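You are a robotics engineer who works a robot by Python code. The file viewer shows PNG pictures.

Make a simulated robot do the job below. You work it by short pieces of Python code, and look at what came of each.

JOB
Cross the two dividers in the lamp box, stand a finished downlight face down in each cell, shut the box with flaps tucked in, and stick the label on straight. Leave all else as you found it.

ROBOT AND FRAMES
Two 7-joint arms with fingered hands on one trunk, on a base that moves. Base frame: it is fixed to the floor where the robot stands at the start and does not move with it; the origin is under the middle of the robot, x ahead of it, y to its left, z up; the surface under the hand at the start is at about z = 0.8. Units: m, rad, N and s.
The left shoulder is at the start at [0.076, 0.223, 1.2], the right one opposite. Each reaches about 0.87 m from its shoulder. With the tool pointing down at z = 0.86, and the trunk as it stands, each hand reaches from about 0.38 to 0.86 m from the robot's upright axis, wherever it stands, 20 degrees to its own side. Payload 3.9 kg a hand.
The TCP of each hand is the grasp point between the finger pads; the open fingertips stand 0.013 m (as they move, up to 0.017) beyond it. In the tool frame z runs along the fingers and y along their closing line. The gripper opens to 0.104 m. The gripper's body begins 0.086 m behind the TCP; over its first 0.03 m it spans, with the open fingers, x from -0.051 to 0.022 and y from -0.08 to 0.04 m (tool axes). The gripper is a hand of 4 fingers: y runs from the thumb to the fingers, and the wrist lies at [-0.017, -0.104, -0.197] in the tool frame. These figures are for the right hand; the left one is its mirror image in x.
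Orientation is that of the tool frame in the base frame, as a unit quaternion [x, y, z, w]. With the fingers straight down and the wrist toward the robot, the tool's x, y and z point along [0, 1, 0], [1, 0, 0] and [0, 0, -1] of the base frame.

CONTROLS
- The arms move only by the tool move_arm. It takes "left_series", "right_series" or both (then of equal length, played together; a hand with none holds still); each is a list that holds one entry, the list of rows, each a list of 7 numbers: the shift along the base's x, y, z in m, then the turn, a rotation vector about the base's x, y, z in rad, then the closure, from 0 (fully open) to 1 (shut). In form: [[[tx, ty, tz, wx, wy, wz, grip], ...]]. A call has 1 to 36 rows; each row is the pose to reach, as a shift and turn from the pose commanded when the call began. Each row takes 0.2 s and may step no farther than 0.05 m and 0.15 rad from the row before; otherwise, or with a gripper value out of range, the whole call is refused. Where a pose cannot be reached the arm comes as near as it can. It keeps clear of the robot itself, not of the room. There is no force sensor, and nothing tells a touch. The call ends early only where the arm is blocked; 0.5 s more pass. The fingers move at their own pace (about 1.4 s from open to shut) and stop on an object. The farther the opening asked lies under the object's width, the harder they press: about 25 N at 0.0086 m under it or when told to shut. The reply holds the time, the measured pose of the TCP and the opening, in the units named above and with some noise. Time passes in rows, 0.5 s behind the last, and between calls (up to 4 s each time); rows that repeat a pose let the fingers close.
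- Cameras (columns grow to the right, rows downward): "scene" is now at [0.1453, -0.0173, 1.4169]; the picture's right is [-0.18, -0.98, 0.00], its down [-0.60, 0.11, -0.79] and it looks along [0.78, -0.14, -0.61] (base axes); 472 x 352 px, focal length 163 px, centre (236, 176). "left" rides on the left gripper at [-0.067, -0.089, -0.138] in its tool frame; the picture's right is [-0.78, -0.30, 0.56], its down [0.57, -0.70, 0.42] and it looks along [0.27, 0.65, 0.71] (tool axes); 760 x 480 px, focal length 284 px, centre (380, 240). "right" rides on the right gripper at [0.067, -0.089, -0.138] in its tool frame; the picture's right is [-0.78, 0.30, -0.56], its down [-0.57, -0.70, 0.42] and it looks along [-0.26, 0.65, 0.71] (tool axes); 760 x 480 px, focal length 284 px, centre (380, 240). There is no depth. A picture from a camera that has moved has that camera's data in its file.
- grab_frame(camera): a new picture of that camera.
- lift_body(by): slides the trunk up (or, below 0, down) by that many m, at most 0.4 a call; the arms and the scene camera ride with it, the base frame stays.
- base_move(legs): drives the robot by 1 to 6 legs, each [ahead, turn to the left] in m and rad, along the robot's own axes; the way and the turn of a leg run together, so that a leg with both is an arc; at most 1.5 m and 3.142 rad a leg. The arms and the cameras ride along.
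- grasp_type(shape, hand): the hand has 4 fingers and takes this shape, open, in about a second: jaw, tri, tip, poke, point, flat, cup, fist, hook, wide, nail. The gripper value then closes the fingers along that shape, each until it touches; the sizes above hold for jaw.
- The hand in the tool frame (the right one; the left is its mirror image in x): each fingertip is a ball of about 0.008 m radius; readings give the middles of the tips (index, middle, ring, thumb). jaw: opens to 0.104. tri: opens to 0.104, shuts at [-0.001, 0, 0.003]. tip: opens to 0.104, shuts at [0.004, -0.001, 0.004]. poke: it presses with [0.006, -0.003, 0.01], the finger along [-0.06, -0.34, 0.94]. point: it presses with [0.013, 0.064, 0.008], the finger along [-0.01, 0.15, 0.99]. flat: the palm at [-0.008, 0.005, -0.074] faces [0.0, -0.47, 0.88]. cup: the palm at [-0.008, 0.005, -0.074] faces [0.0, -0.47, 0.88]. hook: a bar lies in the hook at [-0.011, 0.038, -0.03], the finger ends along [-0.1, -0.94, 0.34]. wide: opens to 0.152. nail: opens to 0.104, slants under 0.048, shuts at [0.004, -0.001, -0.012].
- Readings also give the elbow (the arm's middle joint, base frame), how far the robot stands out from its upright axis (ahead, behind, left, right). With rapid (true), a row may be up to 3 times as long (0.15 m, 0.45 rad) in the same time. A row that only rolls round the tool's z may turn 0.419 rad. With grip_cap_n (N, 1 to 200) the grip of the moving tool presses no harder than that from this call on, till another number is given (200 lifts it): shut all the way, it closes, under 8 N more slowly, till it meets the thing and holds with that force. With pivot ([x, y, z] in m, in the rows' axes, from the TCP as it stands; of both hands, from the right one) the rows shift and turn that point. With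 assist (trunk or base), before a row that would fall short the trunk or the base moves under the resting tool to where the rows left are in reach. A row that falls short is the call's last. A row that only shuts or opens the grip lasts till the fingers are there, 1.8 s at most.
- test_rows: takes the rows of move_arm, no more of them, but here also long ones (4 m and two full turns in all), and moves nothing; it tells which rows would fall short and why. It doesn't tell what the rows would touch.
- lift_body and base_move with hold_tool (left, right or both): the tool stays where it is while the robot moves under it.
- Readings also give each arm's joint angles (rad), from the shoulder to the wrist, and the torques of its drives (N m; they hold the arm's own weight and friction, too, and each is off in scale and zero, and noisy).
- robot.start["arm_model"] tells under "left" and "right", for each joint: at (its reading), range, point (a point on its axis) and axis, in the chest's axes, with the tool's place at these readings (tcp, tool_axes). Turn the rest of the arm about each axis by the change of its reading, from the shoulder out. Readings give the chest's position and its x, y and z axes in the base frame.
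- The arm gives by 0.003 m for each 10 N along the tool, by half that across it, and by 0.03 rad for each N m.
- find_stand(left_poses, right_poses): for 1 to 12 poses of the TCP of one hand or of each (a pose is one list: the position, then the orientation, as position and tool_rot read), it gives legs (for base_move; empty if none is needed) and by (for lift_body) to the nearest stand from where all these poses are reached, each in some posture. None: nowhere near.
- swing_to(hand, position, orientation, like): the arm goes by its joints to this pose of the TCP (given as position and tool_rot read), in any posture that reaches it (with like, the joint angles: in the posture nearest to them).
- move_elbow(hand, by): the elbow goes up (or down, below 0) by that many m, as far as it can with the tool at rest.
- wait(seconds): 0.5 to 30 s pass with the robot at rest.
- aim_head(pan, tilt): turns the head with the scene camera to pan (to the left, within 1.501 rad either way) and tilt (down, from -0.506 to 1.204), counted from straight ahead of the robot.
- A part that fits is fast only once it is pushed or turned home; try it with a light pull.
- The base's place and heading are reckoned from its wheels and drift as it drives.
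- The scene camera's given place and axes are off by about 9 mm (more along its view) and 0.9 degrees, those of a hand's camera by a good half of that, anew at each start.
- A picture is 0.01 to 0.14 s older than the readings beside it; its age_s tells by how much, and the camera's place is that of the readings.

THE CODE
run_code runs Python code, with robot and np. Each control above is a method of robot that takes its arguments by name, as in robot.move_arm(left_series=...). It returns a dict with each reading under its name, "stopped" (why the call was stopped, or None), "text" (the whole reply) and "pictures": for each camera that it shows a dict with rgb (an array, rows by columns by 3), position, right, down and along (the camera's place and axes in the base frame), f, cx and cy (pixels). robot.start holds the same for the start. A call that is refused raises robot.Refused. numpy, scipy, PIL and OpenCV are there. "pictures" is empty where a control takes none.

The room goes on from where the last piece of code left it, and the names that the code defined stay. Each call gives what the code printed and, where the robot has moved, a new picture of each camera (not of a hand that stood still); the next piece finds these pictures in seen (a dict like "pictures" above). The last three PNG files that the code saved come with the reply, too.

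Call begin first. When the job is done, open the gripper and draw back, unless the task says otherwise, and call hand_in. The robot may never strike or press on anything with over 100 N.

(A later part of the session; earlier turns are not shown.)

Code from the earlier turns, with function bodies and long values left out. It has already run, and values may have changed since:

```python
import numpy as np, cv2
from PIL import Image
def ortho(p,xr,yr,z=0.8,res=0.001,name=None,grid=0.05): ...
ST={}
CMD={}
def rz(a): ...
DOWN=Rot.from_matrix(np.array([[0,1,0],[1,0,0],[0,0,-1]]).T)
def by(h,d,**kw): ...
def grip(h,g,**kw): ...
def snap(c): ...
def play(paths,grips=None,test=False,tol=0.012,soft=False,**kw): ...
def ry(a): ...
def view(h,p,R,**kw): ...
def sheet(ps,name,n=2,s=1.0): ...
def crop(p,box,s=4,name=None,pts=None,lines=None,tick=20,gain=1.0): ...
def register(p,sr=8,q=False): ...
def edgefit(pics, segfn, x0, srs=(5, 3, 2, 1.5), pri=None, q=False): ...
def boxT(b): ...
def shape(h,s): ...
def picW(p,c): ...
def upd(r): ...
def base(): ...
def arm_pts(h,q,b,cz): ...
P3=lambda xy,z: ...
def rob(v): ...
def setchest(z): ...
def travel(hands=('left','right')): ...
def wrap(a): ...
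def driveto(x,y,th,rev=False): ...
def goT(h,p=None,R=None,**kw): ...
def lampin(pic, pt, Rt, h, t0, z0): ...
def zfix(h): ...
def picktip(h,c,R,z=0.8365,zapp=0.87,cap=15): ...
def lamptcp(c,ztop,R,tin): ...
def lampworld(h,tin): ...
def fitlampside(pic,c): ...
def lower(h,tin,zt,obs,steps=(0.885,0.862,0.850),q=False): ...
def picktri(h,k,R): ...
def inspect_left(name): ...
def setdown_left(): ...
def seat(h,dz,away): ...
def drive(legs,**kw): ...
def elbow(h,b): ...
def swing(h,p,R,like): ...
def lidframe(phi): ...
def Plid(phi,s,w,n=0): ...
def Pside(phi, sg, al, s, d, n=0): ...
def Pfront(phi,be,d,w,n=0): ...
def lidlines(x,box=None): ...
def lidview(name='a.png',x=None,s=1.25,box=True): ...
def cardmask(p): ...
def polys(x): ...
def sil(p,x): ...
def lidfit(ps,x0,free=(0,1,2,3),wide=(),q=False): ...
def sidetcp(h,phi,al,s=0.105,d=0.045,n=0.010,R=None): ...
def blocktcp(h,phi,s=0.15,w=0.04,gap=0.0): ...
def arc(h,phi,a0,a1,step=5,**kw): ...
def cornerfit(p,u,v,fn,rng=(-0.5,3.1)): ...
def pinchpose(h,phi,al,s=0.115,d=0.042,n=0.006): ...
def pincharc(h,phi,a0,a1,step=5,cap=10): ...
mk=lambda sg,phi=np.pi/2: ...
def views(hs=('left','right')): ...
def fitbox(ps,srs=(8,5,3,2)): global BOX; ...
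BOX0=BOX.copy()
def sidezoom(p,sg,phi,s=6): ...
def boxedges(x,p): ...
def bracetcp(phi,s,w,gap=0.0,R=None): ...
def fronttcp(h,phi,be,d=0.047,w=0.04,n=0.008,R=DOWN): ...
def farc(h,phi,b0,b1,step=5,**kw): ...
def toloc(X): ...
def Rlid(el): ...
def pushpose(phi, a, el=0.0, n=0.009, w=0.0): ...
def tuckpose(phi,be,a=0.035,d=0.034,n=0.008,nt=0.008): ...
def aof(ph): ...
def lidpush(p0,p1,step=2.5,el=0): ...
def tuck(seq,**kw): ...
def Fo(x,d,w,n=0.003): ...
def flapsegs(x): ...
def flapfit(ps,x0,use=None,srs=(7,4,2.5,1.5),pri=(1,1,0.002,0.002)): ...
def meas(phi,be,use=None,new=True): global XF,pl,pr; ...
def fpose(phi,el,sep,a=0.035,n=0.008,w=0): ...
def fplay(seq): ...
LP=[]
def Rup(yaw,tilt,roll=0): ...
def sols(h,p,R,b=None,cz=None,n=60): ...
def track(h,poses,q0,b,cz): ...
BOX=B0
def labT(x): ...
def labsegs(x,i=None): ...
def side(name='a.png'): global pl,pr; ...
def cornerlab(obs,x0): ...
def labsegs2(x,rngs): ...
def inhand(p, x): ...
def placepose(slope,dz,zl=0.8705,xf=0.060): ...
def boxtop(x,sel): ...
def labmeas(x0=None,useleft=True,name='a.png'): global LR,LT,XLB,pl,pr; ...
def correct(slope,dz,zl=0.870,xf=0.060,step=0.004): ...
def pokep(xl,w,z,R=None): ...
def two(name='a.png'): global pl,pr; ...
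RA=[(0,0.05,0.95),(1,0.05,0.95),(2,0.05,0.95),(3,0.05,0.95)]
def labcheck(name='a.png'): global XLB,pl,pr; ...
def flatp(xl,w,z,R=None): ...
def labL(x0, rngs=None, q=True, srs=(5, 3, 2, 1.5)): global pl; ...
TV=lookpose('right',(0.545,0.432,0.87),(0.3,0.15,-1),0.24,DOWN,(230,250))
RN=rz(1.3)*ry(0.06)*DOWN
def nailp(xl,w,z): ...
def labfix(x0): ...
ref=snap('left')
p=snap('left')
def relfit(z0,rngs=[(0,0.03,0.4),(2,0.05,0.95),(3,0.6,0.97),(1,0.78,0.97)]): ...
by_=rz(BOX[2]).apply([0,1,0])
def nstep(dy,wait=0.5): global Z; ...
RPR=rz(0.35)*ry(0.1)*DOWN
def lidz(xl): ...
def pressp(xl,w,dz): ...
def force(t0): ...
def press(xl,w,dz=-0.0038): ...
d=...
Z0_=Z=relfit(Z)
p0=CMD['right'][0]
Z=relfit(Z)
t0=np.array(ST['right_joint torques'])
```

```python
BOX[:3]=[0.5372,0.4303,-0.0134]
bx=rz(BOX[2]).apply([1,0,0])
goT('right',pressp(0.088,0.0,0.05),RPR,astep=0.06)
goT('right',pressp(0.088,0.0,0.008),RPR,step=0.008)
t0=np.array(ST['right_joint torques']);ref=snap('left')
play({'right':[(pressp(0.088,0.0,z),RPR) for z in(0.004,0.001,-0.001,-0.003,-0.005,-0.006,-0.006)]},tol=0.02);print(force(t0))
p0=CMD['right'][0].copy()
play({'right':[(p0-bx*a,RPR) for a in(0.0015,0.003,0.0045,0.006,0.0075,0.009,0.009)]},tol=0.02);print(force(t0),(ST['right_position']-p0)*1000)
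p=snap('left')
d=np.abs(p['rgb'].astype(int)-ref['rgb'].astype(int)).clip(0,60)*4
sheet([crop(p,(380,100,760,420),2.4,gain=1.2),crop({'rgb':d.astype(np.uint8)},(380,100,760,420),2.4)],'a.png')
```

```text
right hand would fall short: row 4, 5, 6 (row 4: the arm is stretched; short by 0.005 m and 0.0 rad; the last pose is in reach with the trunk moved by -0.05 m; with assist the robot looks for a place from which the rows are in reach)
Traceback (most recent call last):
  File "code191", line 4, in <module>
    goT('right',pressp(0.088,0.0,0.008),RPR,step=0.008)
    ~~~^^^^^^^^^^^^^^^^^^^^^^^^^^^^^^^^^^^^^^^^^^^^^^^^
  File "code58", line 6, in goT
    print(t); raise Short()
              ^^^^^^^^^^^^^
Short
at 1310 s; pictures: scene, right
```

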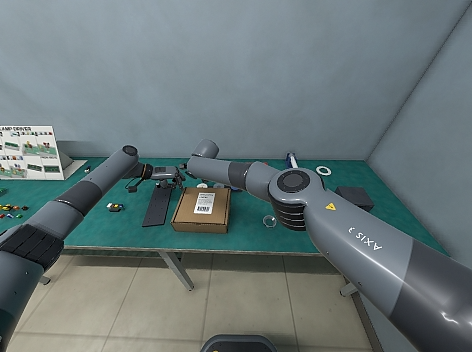

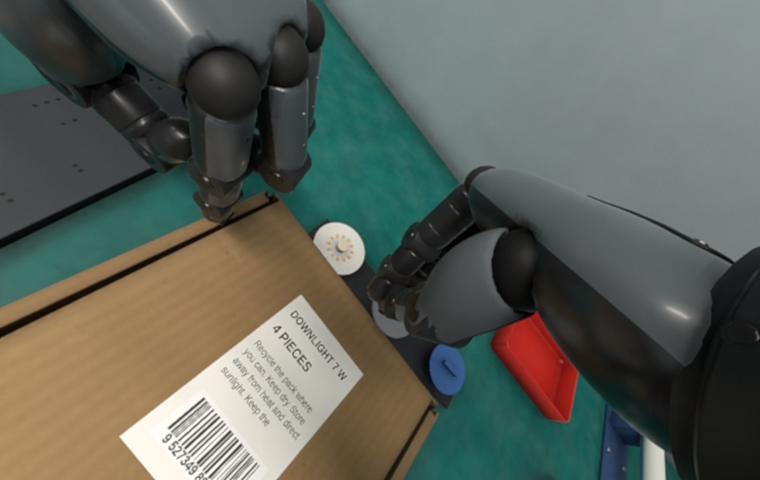

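```python
goT('left',np.array([0.575,0.575,0.935]),rz(-1.1)*ry(-0.35)*DOWN,step=0.012)
RPR=rz(0.45)*ry(-0.15)*DOWN
goT('right',pressp(0.088,0.0,0.04),RPR,astep=0.04)
goT('right',pressp(0.088,0.0,0.008),RPR,step=0.008)
upd(robot.wait(seconds=0.5))
t0=np.array(ST['right_joint torques']);ref=snap('left')
play({'right':[(pressp(0.088,0.0,z),RPR) for z in(0.004,0.001,-0.001,-0.003,-0.005,-0.007,-0.007)]},tol=0.02);print(force(t0),ST['right_joint angles'])
p0=CMD['right'][0].copy()
play({'right':[(p0-bx*a,RPR) for a in(0.0015,0.003,0.0045,0.006,0.0075,0.009,0.009)]},tol=0.02);print(force(t0),(ST['right_position']-p0)*1000)
p=snap('left')
d=np.abs(p['rgb'].astype(int)-ref['rgb'].astype(int)).clip(0,60)*4
sheet([crop(p,(380,100,760,420),2.4,gain=1.2),crop({'rgb':d.astype(np.uint8)},(380,100,760,420),2.4)],'a.png')
```

```text
[  5.5   5.3 -14.3] [1.363, 0.099, -1.796, 0.873, 0.738, -0.539, 1.326]
[ -1.9   2.  -12.4] [-4.2066 -0.2057  5.1772]
at 1318 s; pictures: scene, right, left, a.png
```

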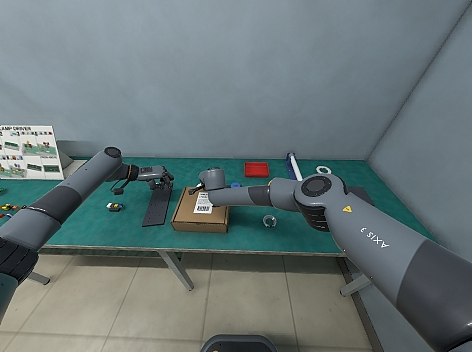

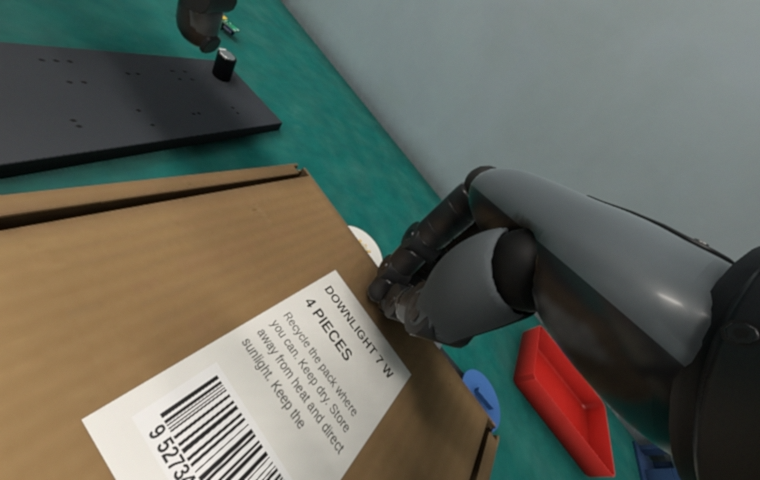

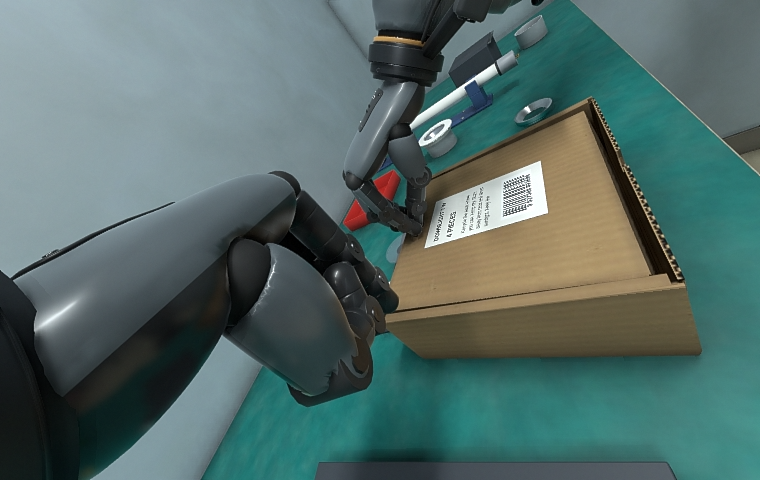

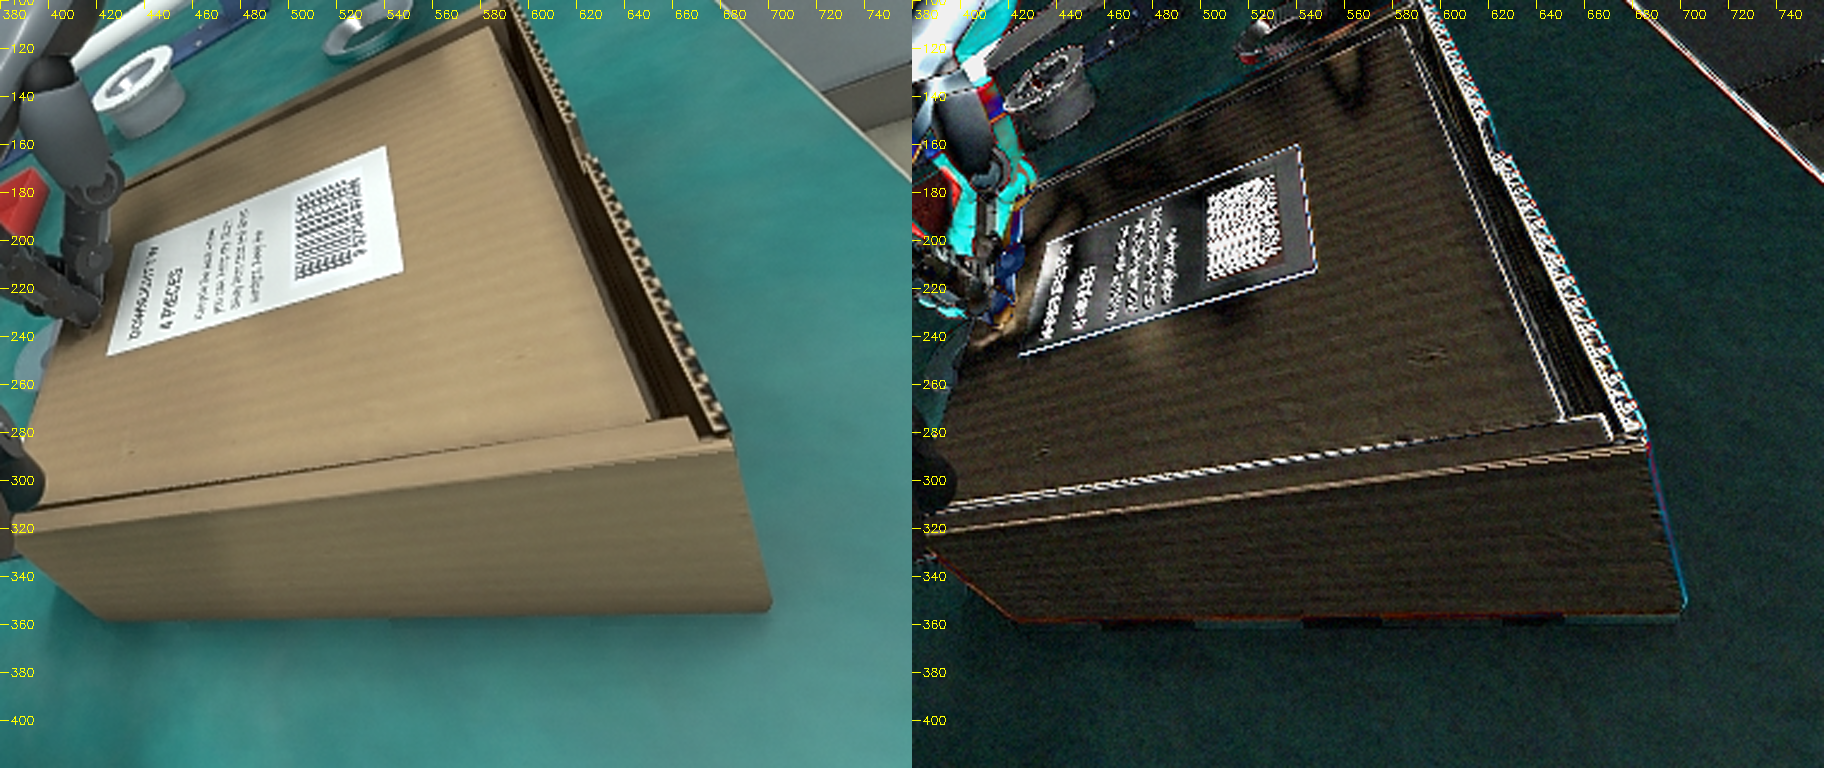

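```python
def gapmeas():
    p=register(snap('left'),q=True);zt=0.8712
    SB=np.array([[[-0.085,0.1147,zt],[0.08,0.1147,zt]],[[-0.09,0.1147,0.8],[0.08,0.1147,0.8]],[[-0.0985,0.1147,0.805],[-0.0985,0.1147,0.865]]])
    xb=edgefit([p],lambda x,i:boxT(np.r_[x,BOX[3:]])(SB),BOX[:3],(6,4,2.5,1.5),q=True)
    def full(y):
        c=boxT(np.r_[xb,BOX[3:]])(np.array([y[0],y[1],0.870+0.036*(y[0]-0.006)]));return np.r_[c,xb[2]+y[2],-0.036,0]
    y=edgefit([p],lambda y,i:labsegs2(full(y),RA),GY,(5,4,2.5,1.5),q=True)
    print('box',xb.round(4),'label in box mm',(y[:2]*1000).round(1),np.degrees(y[2]).round(2));return xb,y
GY=np.array([0.0098,-0.005,0]);xb0,GY=gapmeas();g0_=GY.copy()
for k in range(7):
    play({'right':[(CMD['right'][0]-bx*0.0015,RPR),(CMD['right'][0]-bx*0.0025,RPR),(CMD['right'][0]-bx*0.0025,RPR)]},tol=0.02)
    F=force(t0);print(F,end=' ');xb,GY=gapmeas()
    if F[0]<-8 or xb[0]-xb0[0]<-0.002 or GY[0]<g0_[0]-0.0045: break
```

```text
box [ 0.5368  0.4299 -0.0147] label in box mm [10.5 -4.8] 0.95
[ -2.9   1.1 -12.2] box [ 0.5367  0.4298 -0.014 ] label in box mm [10.5 -4.8] 0.88
[ -1.7   2.3 -13.2] box [ 0.5366  0.4297 -0.0143] label in box mm [10.6 -4.9] 0.88
[ -4.    1.2 -11.4] box [ 0.5364  0.4298 -0.0155] label in box mm [10.7 -4.9] 0.93
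[ -2.5   2.  -13. ] box [ 0.5366  0.4298 -0.0141] label in box mm [10.5 -4.9] 0.92
[ -1.2   4.2 -13.8] box [ 0.5366  0.4298 -0.0139] label in box mm [ 9.2 -5.1] 0.98
[ -5.1   1.3 -11. ] box [ 0.5365  0.4298 -0.0141] label in box mm [ 8.9 -5.1] 1.1
[ -4.7   1.5 -10.1] box [ 0.5366  0.4297 -0.0139] label in box mm [ 8.9 -5. ] 1.09
at 1323 s; pictures: scene, right
```

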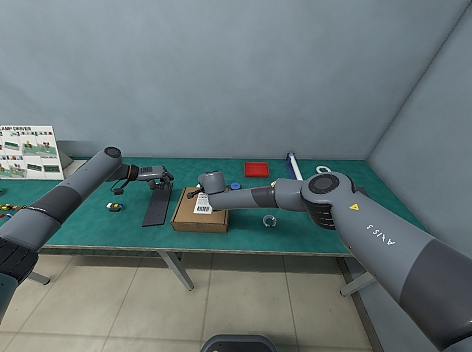

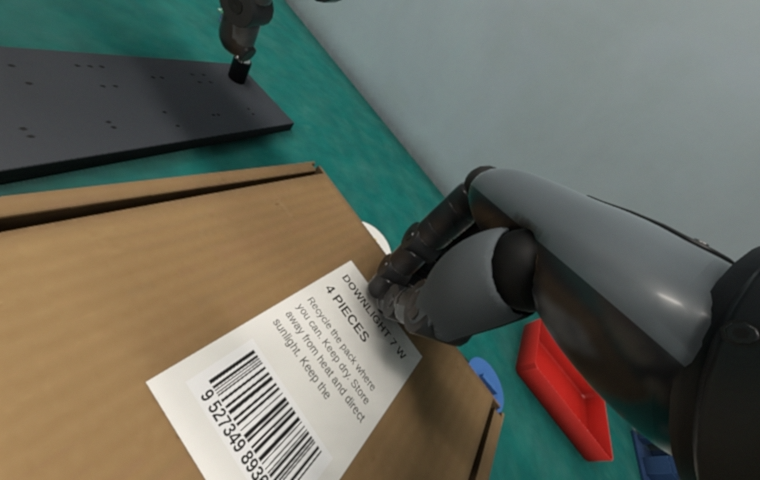

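```python
p0=CMD['right'][0].copy()
play({'right':[(p0+bx*a+[0,0,z],RPR) for a,z in[(0.002,0.001),(0.004,0.003),(0.005,0.006),(0.005,0.010),(0.005,0.016),(0.005,0.03),(0.005,0.05)]]},tol=0.02)
pv=view('right',*TV,astep=0.06)
labcheck()
```

```text
edgefit n 153 med 0.03 inl 0.95
edgefit n 120 med 0.03 inl 1.0
[ 0.5354  0.4306 -0.0143] 
 [[ 0.0665  0.0328  0.8721]
 [ 0.0663 -0.0437  0.8734]
 [-0.0471 -0.0435  0.8683]
 [-0.0468  0.033   0.867 ]] yaw rel deg -0.12 slope,roll [-2.6 -0.9]
at 1328 s; pictures: scene, right, a.png
```

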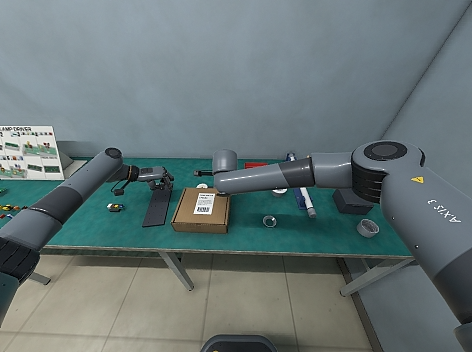

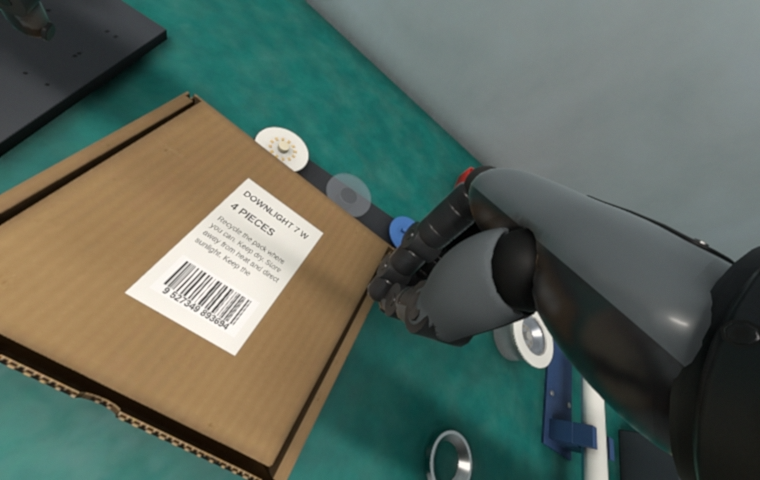

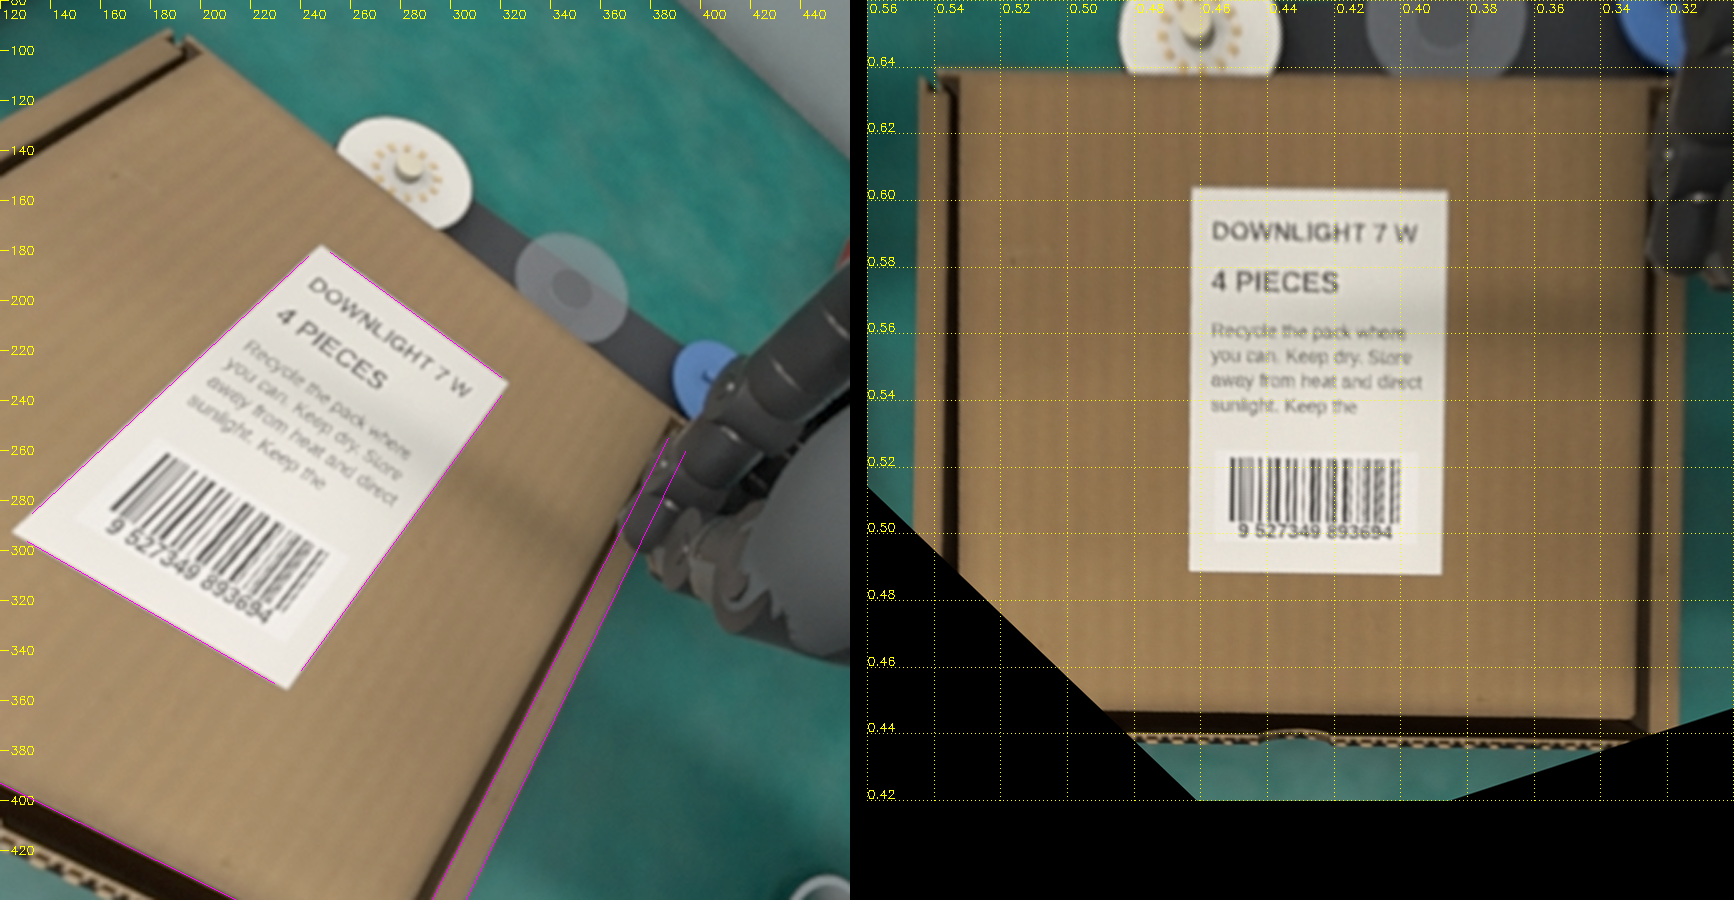

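```python
RPR=rz(0.35)*ry(0.1)*DOWN
goT('right',pressp(0.01,-0.005,0.05),RPR,astep=0.06)
goT('right',pressp(0.01,-0.005,0.010),RPR,step=0.008)
t0=np.array(ST['right_joint torques'])
for xl in(0.048,-0.032,0.008):
    goT('right',pressp(xl,-0.005,0.010),RPR,step=0.015)
    play({'right':[(pressp(xl,-0.005,z),RPR) for z in(0.006,0.003,0.001,-0.001,-0.003,-0.005,-0.0065,-0.0075)]},tol=0.02)
    upd(robot.wait(seconds=1.0));print(xl,force(t0))
    play({'right':[(pressp(xl,-0.005,z),RPR) for z in(-0.006,-0.0035,-0.001,0.002,0.006,0.010)]},tol=0.02)
by('right',[0,0,0.05])
pv=view('right',*TV,astep=0.06)
labcheck()
goT('right',np.array([0.47,0.22,1.04]),DOWN,astep=0.06)
goT('left',np.array([0.47,0.62,1.04]),DOWN,astep=0.06)
shape('left','jaw');grip('left',0.0);grip('right',0.0)
upd(robot.wait(seconds=10))
```

```text
0.048 [  2.7   3.5 -15.4]
-0.032 [  1.1   3.  -15.9]
0.008 [  1.3   2.7 -15.6]
right pos [0.5444 0.424  0.94  ] err mm [ 2.1 -1.2 -2.4] roterr [ 0.001 -0.004 -0.   ] w 0.0001 t 1348.4
edgefit n 148 med 0.02 inl 0.96
edgefit n 119 med 0.03 inl 1.0
[ 0.5355  0.4307 -0.0152] 
 [[ 0.0664  0.0329  0.872 ]
 [ 0.0663 -0.0436  0.8733]
 [-0.0471 -0.0435  0.8681]
 [-0.047   0.033   0.8668]] yaw rel deg -0.04 slope,roll [-2.6 -1. ]
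left pos [0.4694 0.6205 1.0407] err mm [-0.6  0.5  0.7] roterr [-0.002 -0.003 -0.004] w 0.0954 t 1358.0
right pos [0.4716 0.2199 1.0387] err mm [ 1.6 -0.1 -1.3] roterr [-0.003 -0.001  0.003] w 0.103 t 1359.1
at 1369 s; pictures: scene, right, left, a.png
```

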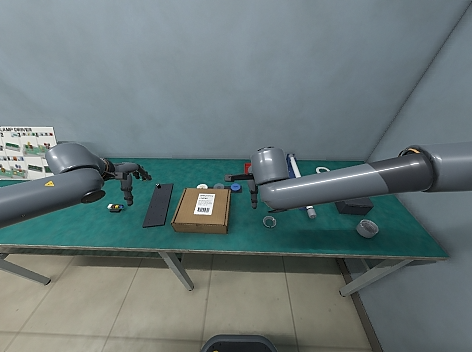

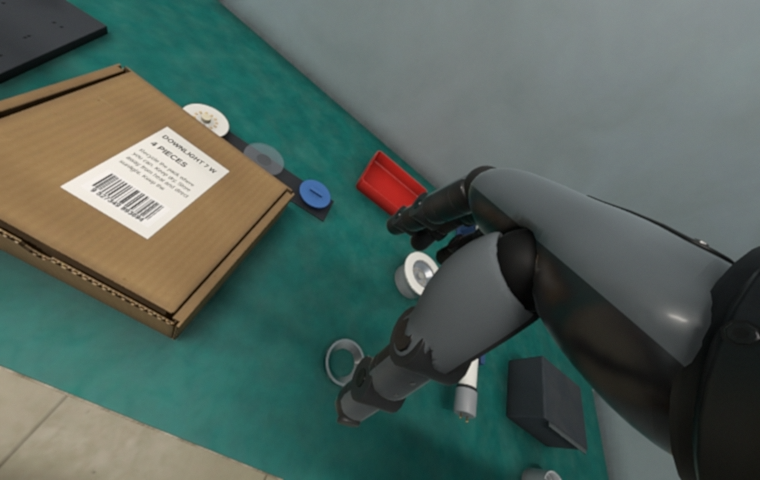

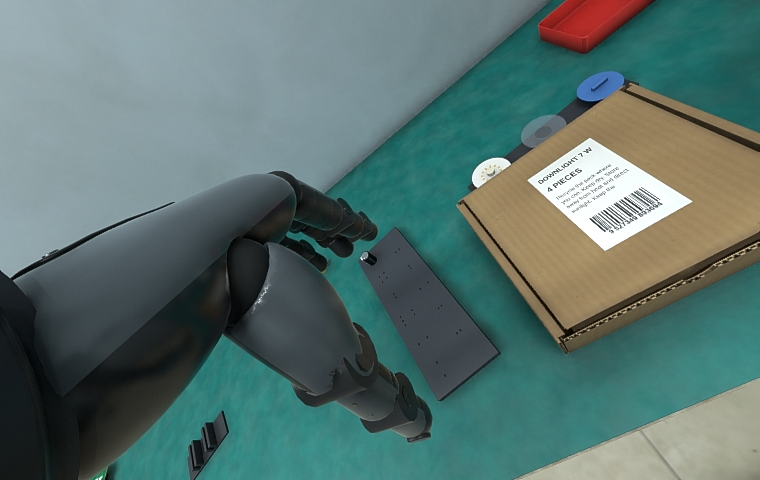

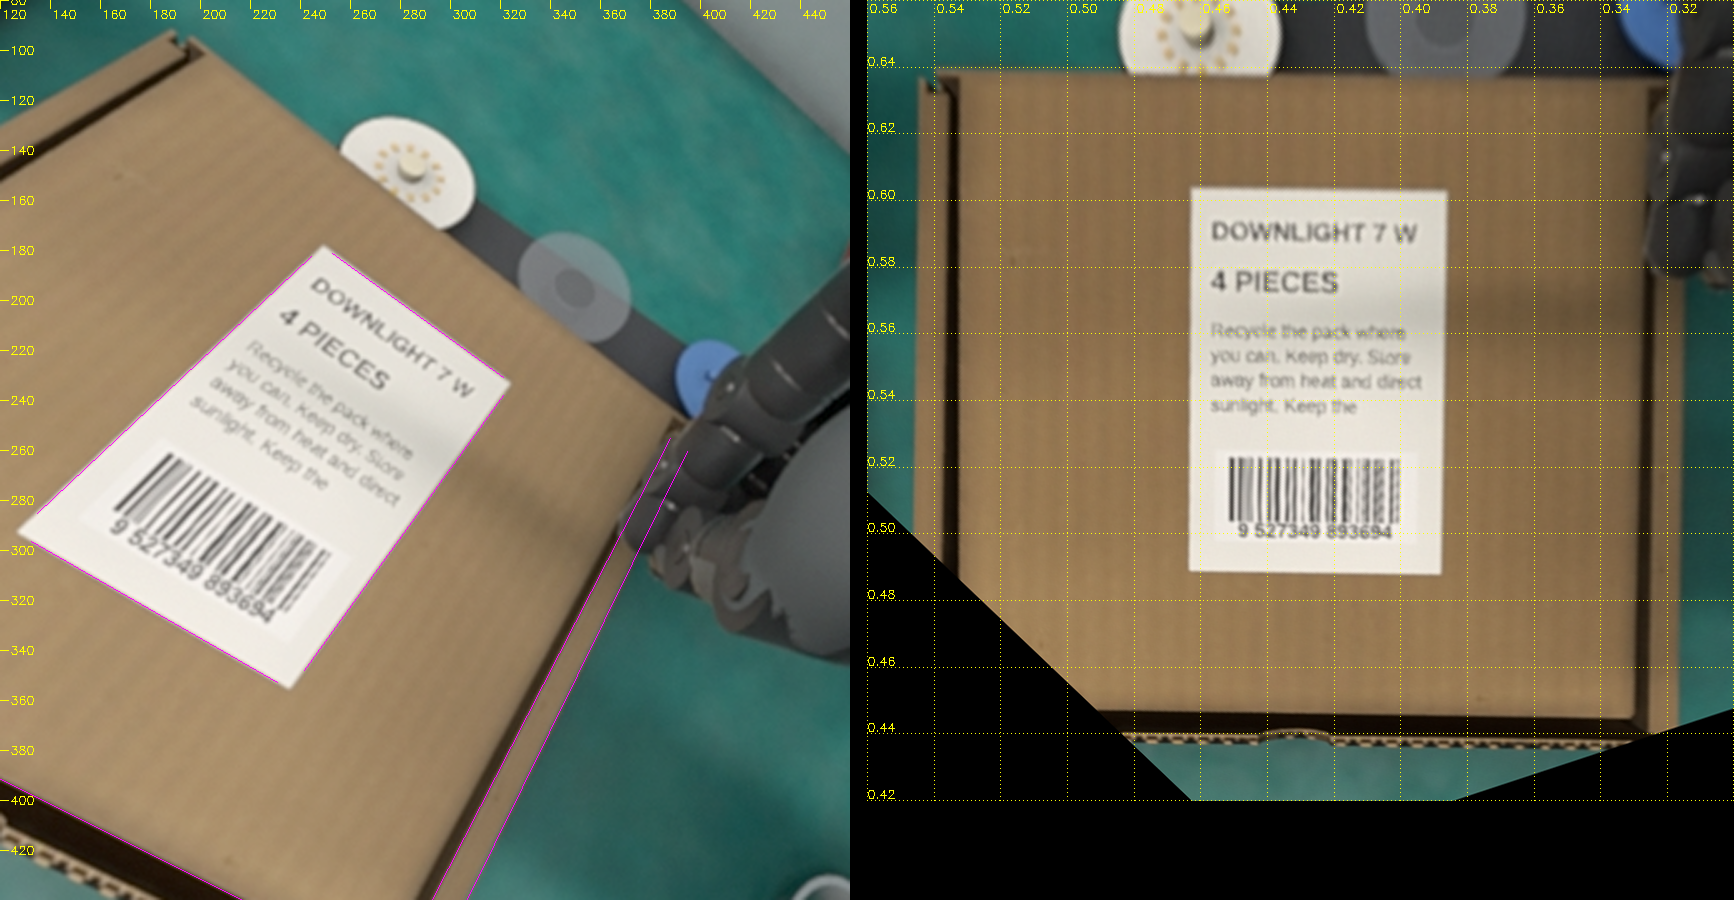

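```python
goT('right',np.array([0.47,-0.28,1.06]),rz(-0.3)*DOWN)
upd(robot.wait(seconds=1.0))
pr=snap('right')
Image.fromarray(np.hstack([ortho(LP[1],(0.40,0.72),(-0.38,-0.15),0.836,0.0005,grid=0.04),ortho(pr,(0.40,0.72),(-0.38,-0.15),0.836,0.0005,grid=0.04)])).save('a.png')
crop(snap('scene'),(0,110,472,290),4,'b.png',tick=0)
print(ST['left_width'],ST['right_width'],BOX0[:3],BOX[:3])
```

```text
0.0957 0.103 [0.5328 0.4299 0.0064] [ 0.5372  0.4303 -0.0134]
at 1377 s; pictures: scene, right, a.png, b.png
```

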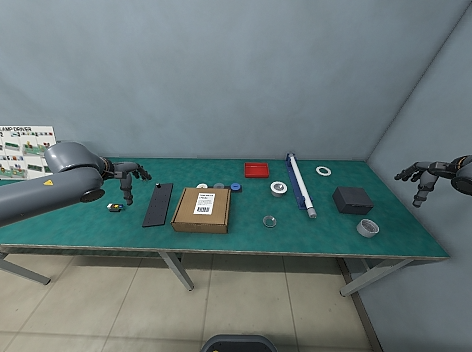

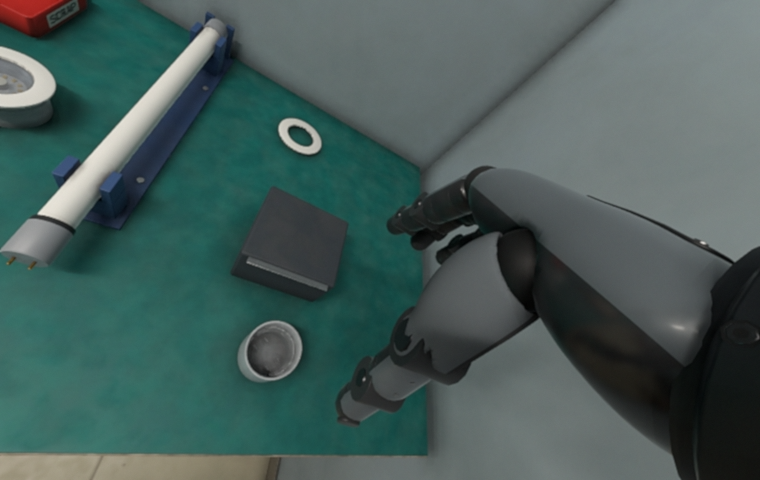

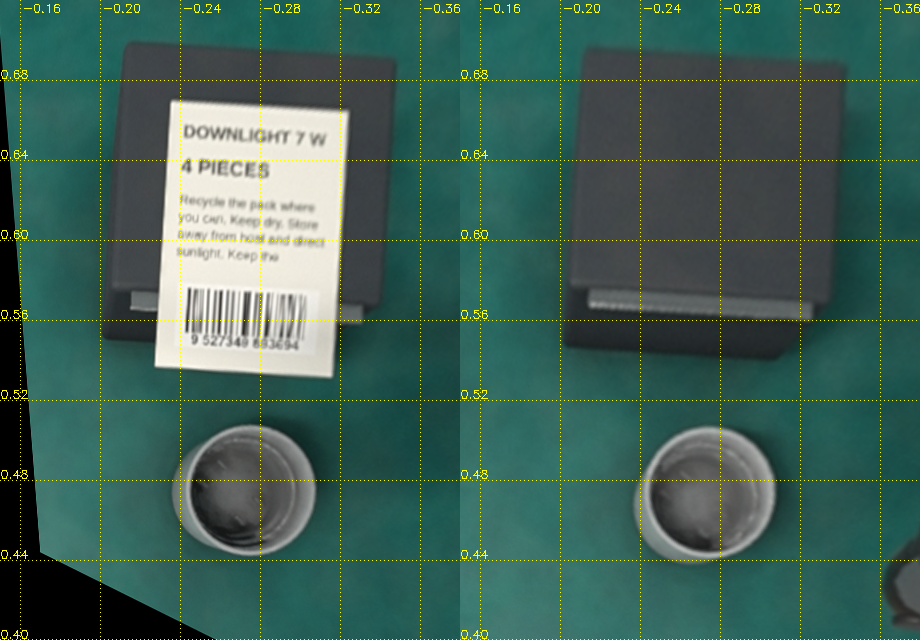

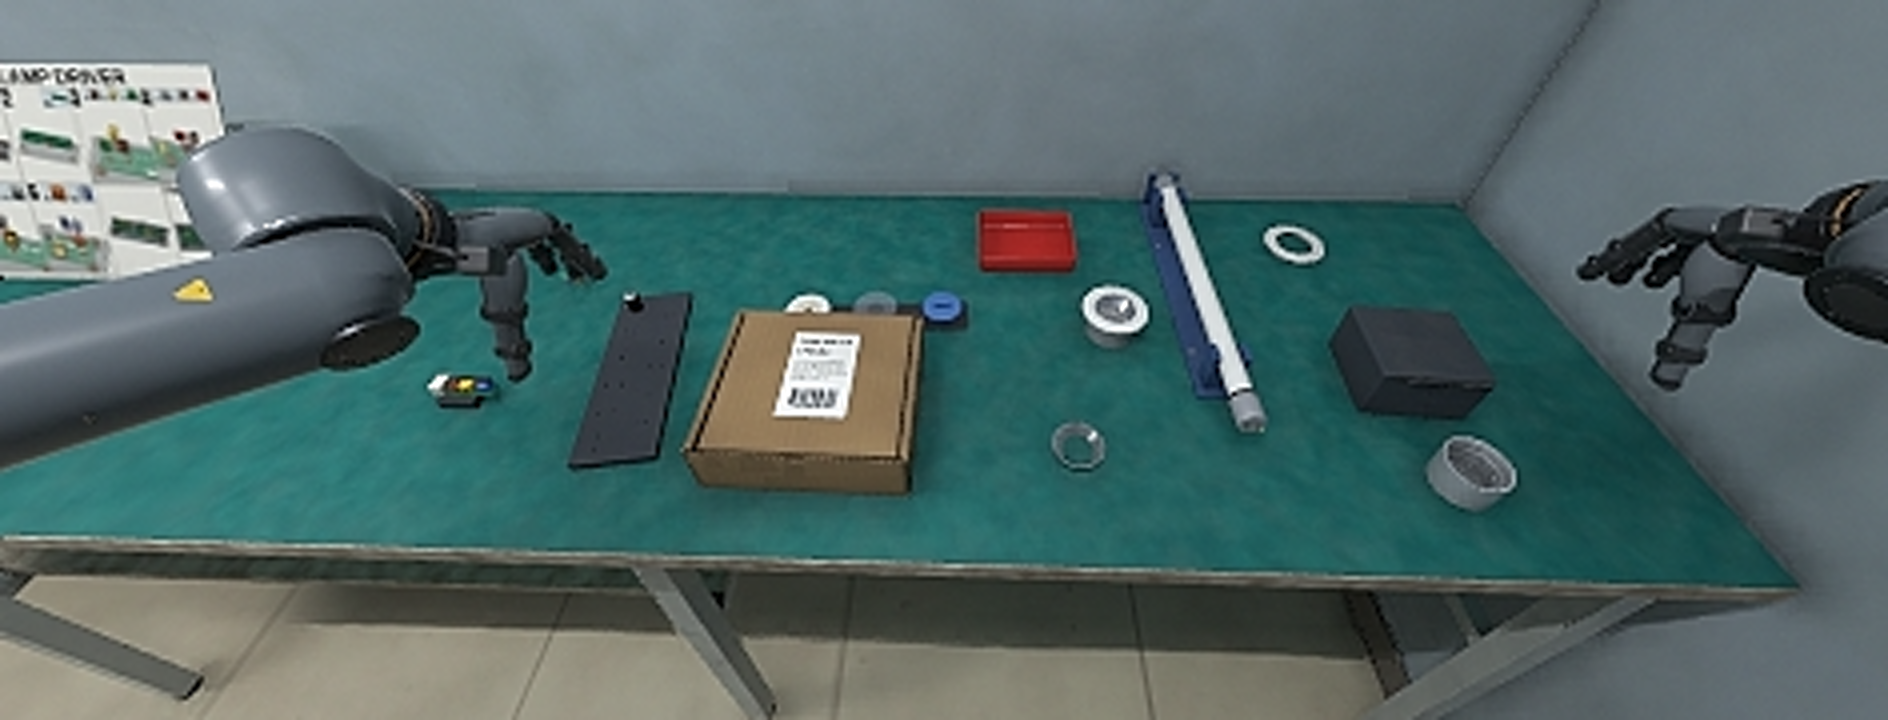

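Request:
hand_in()

```text
Handed in.
```

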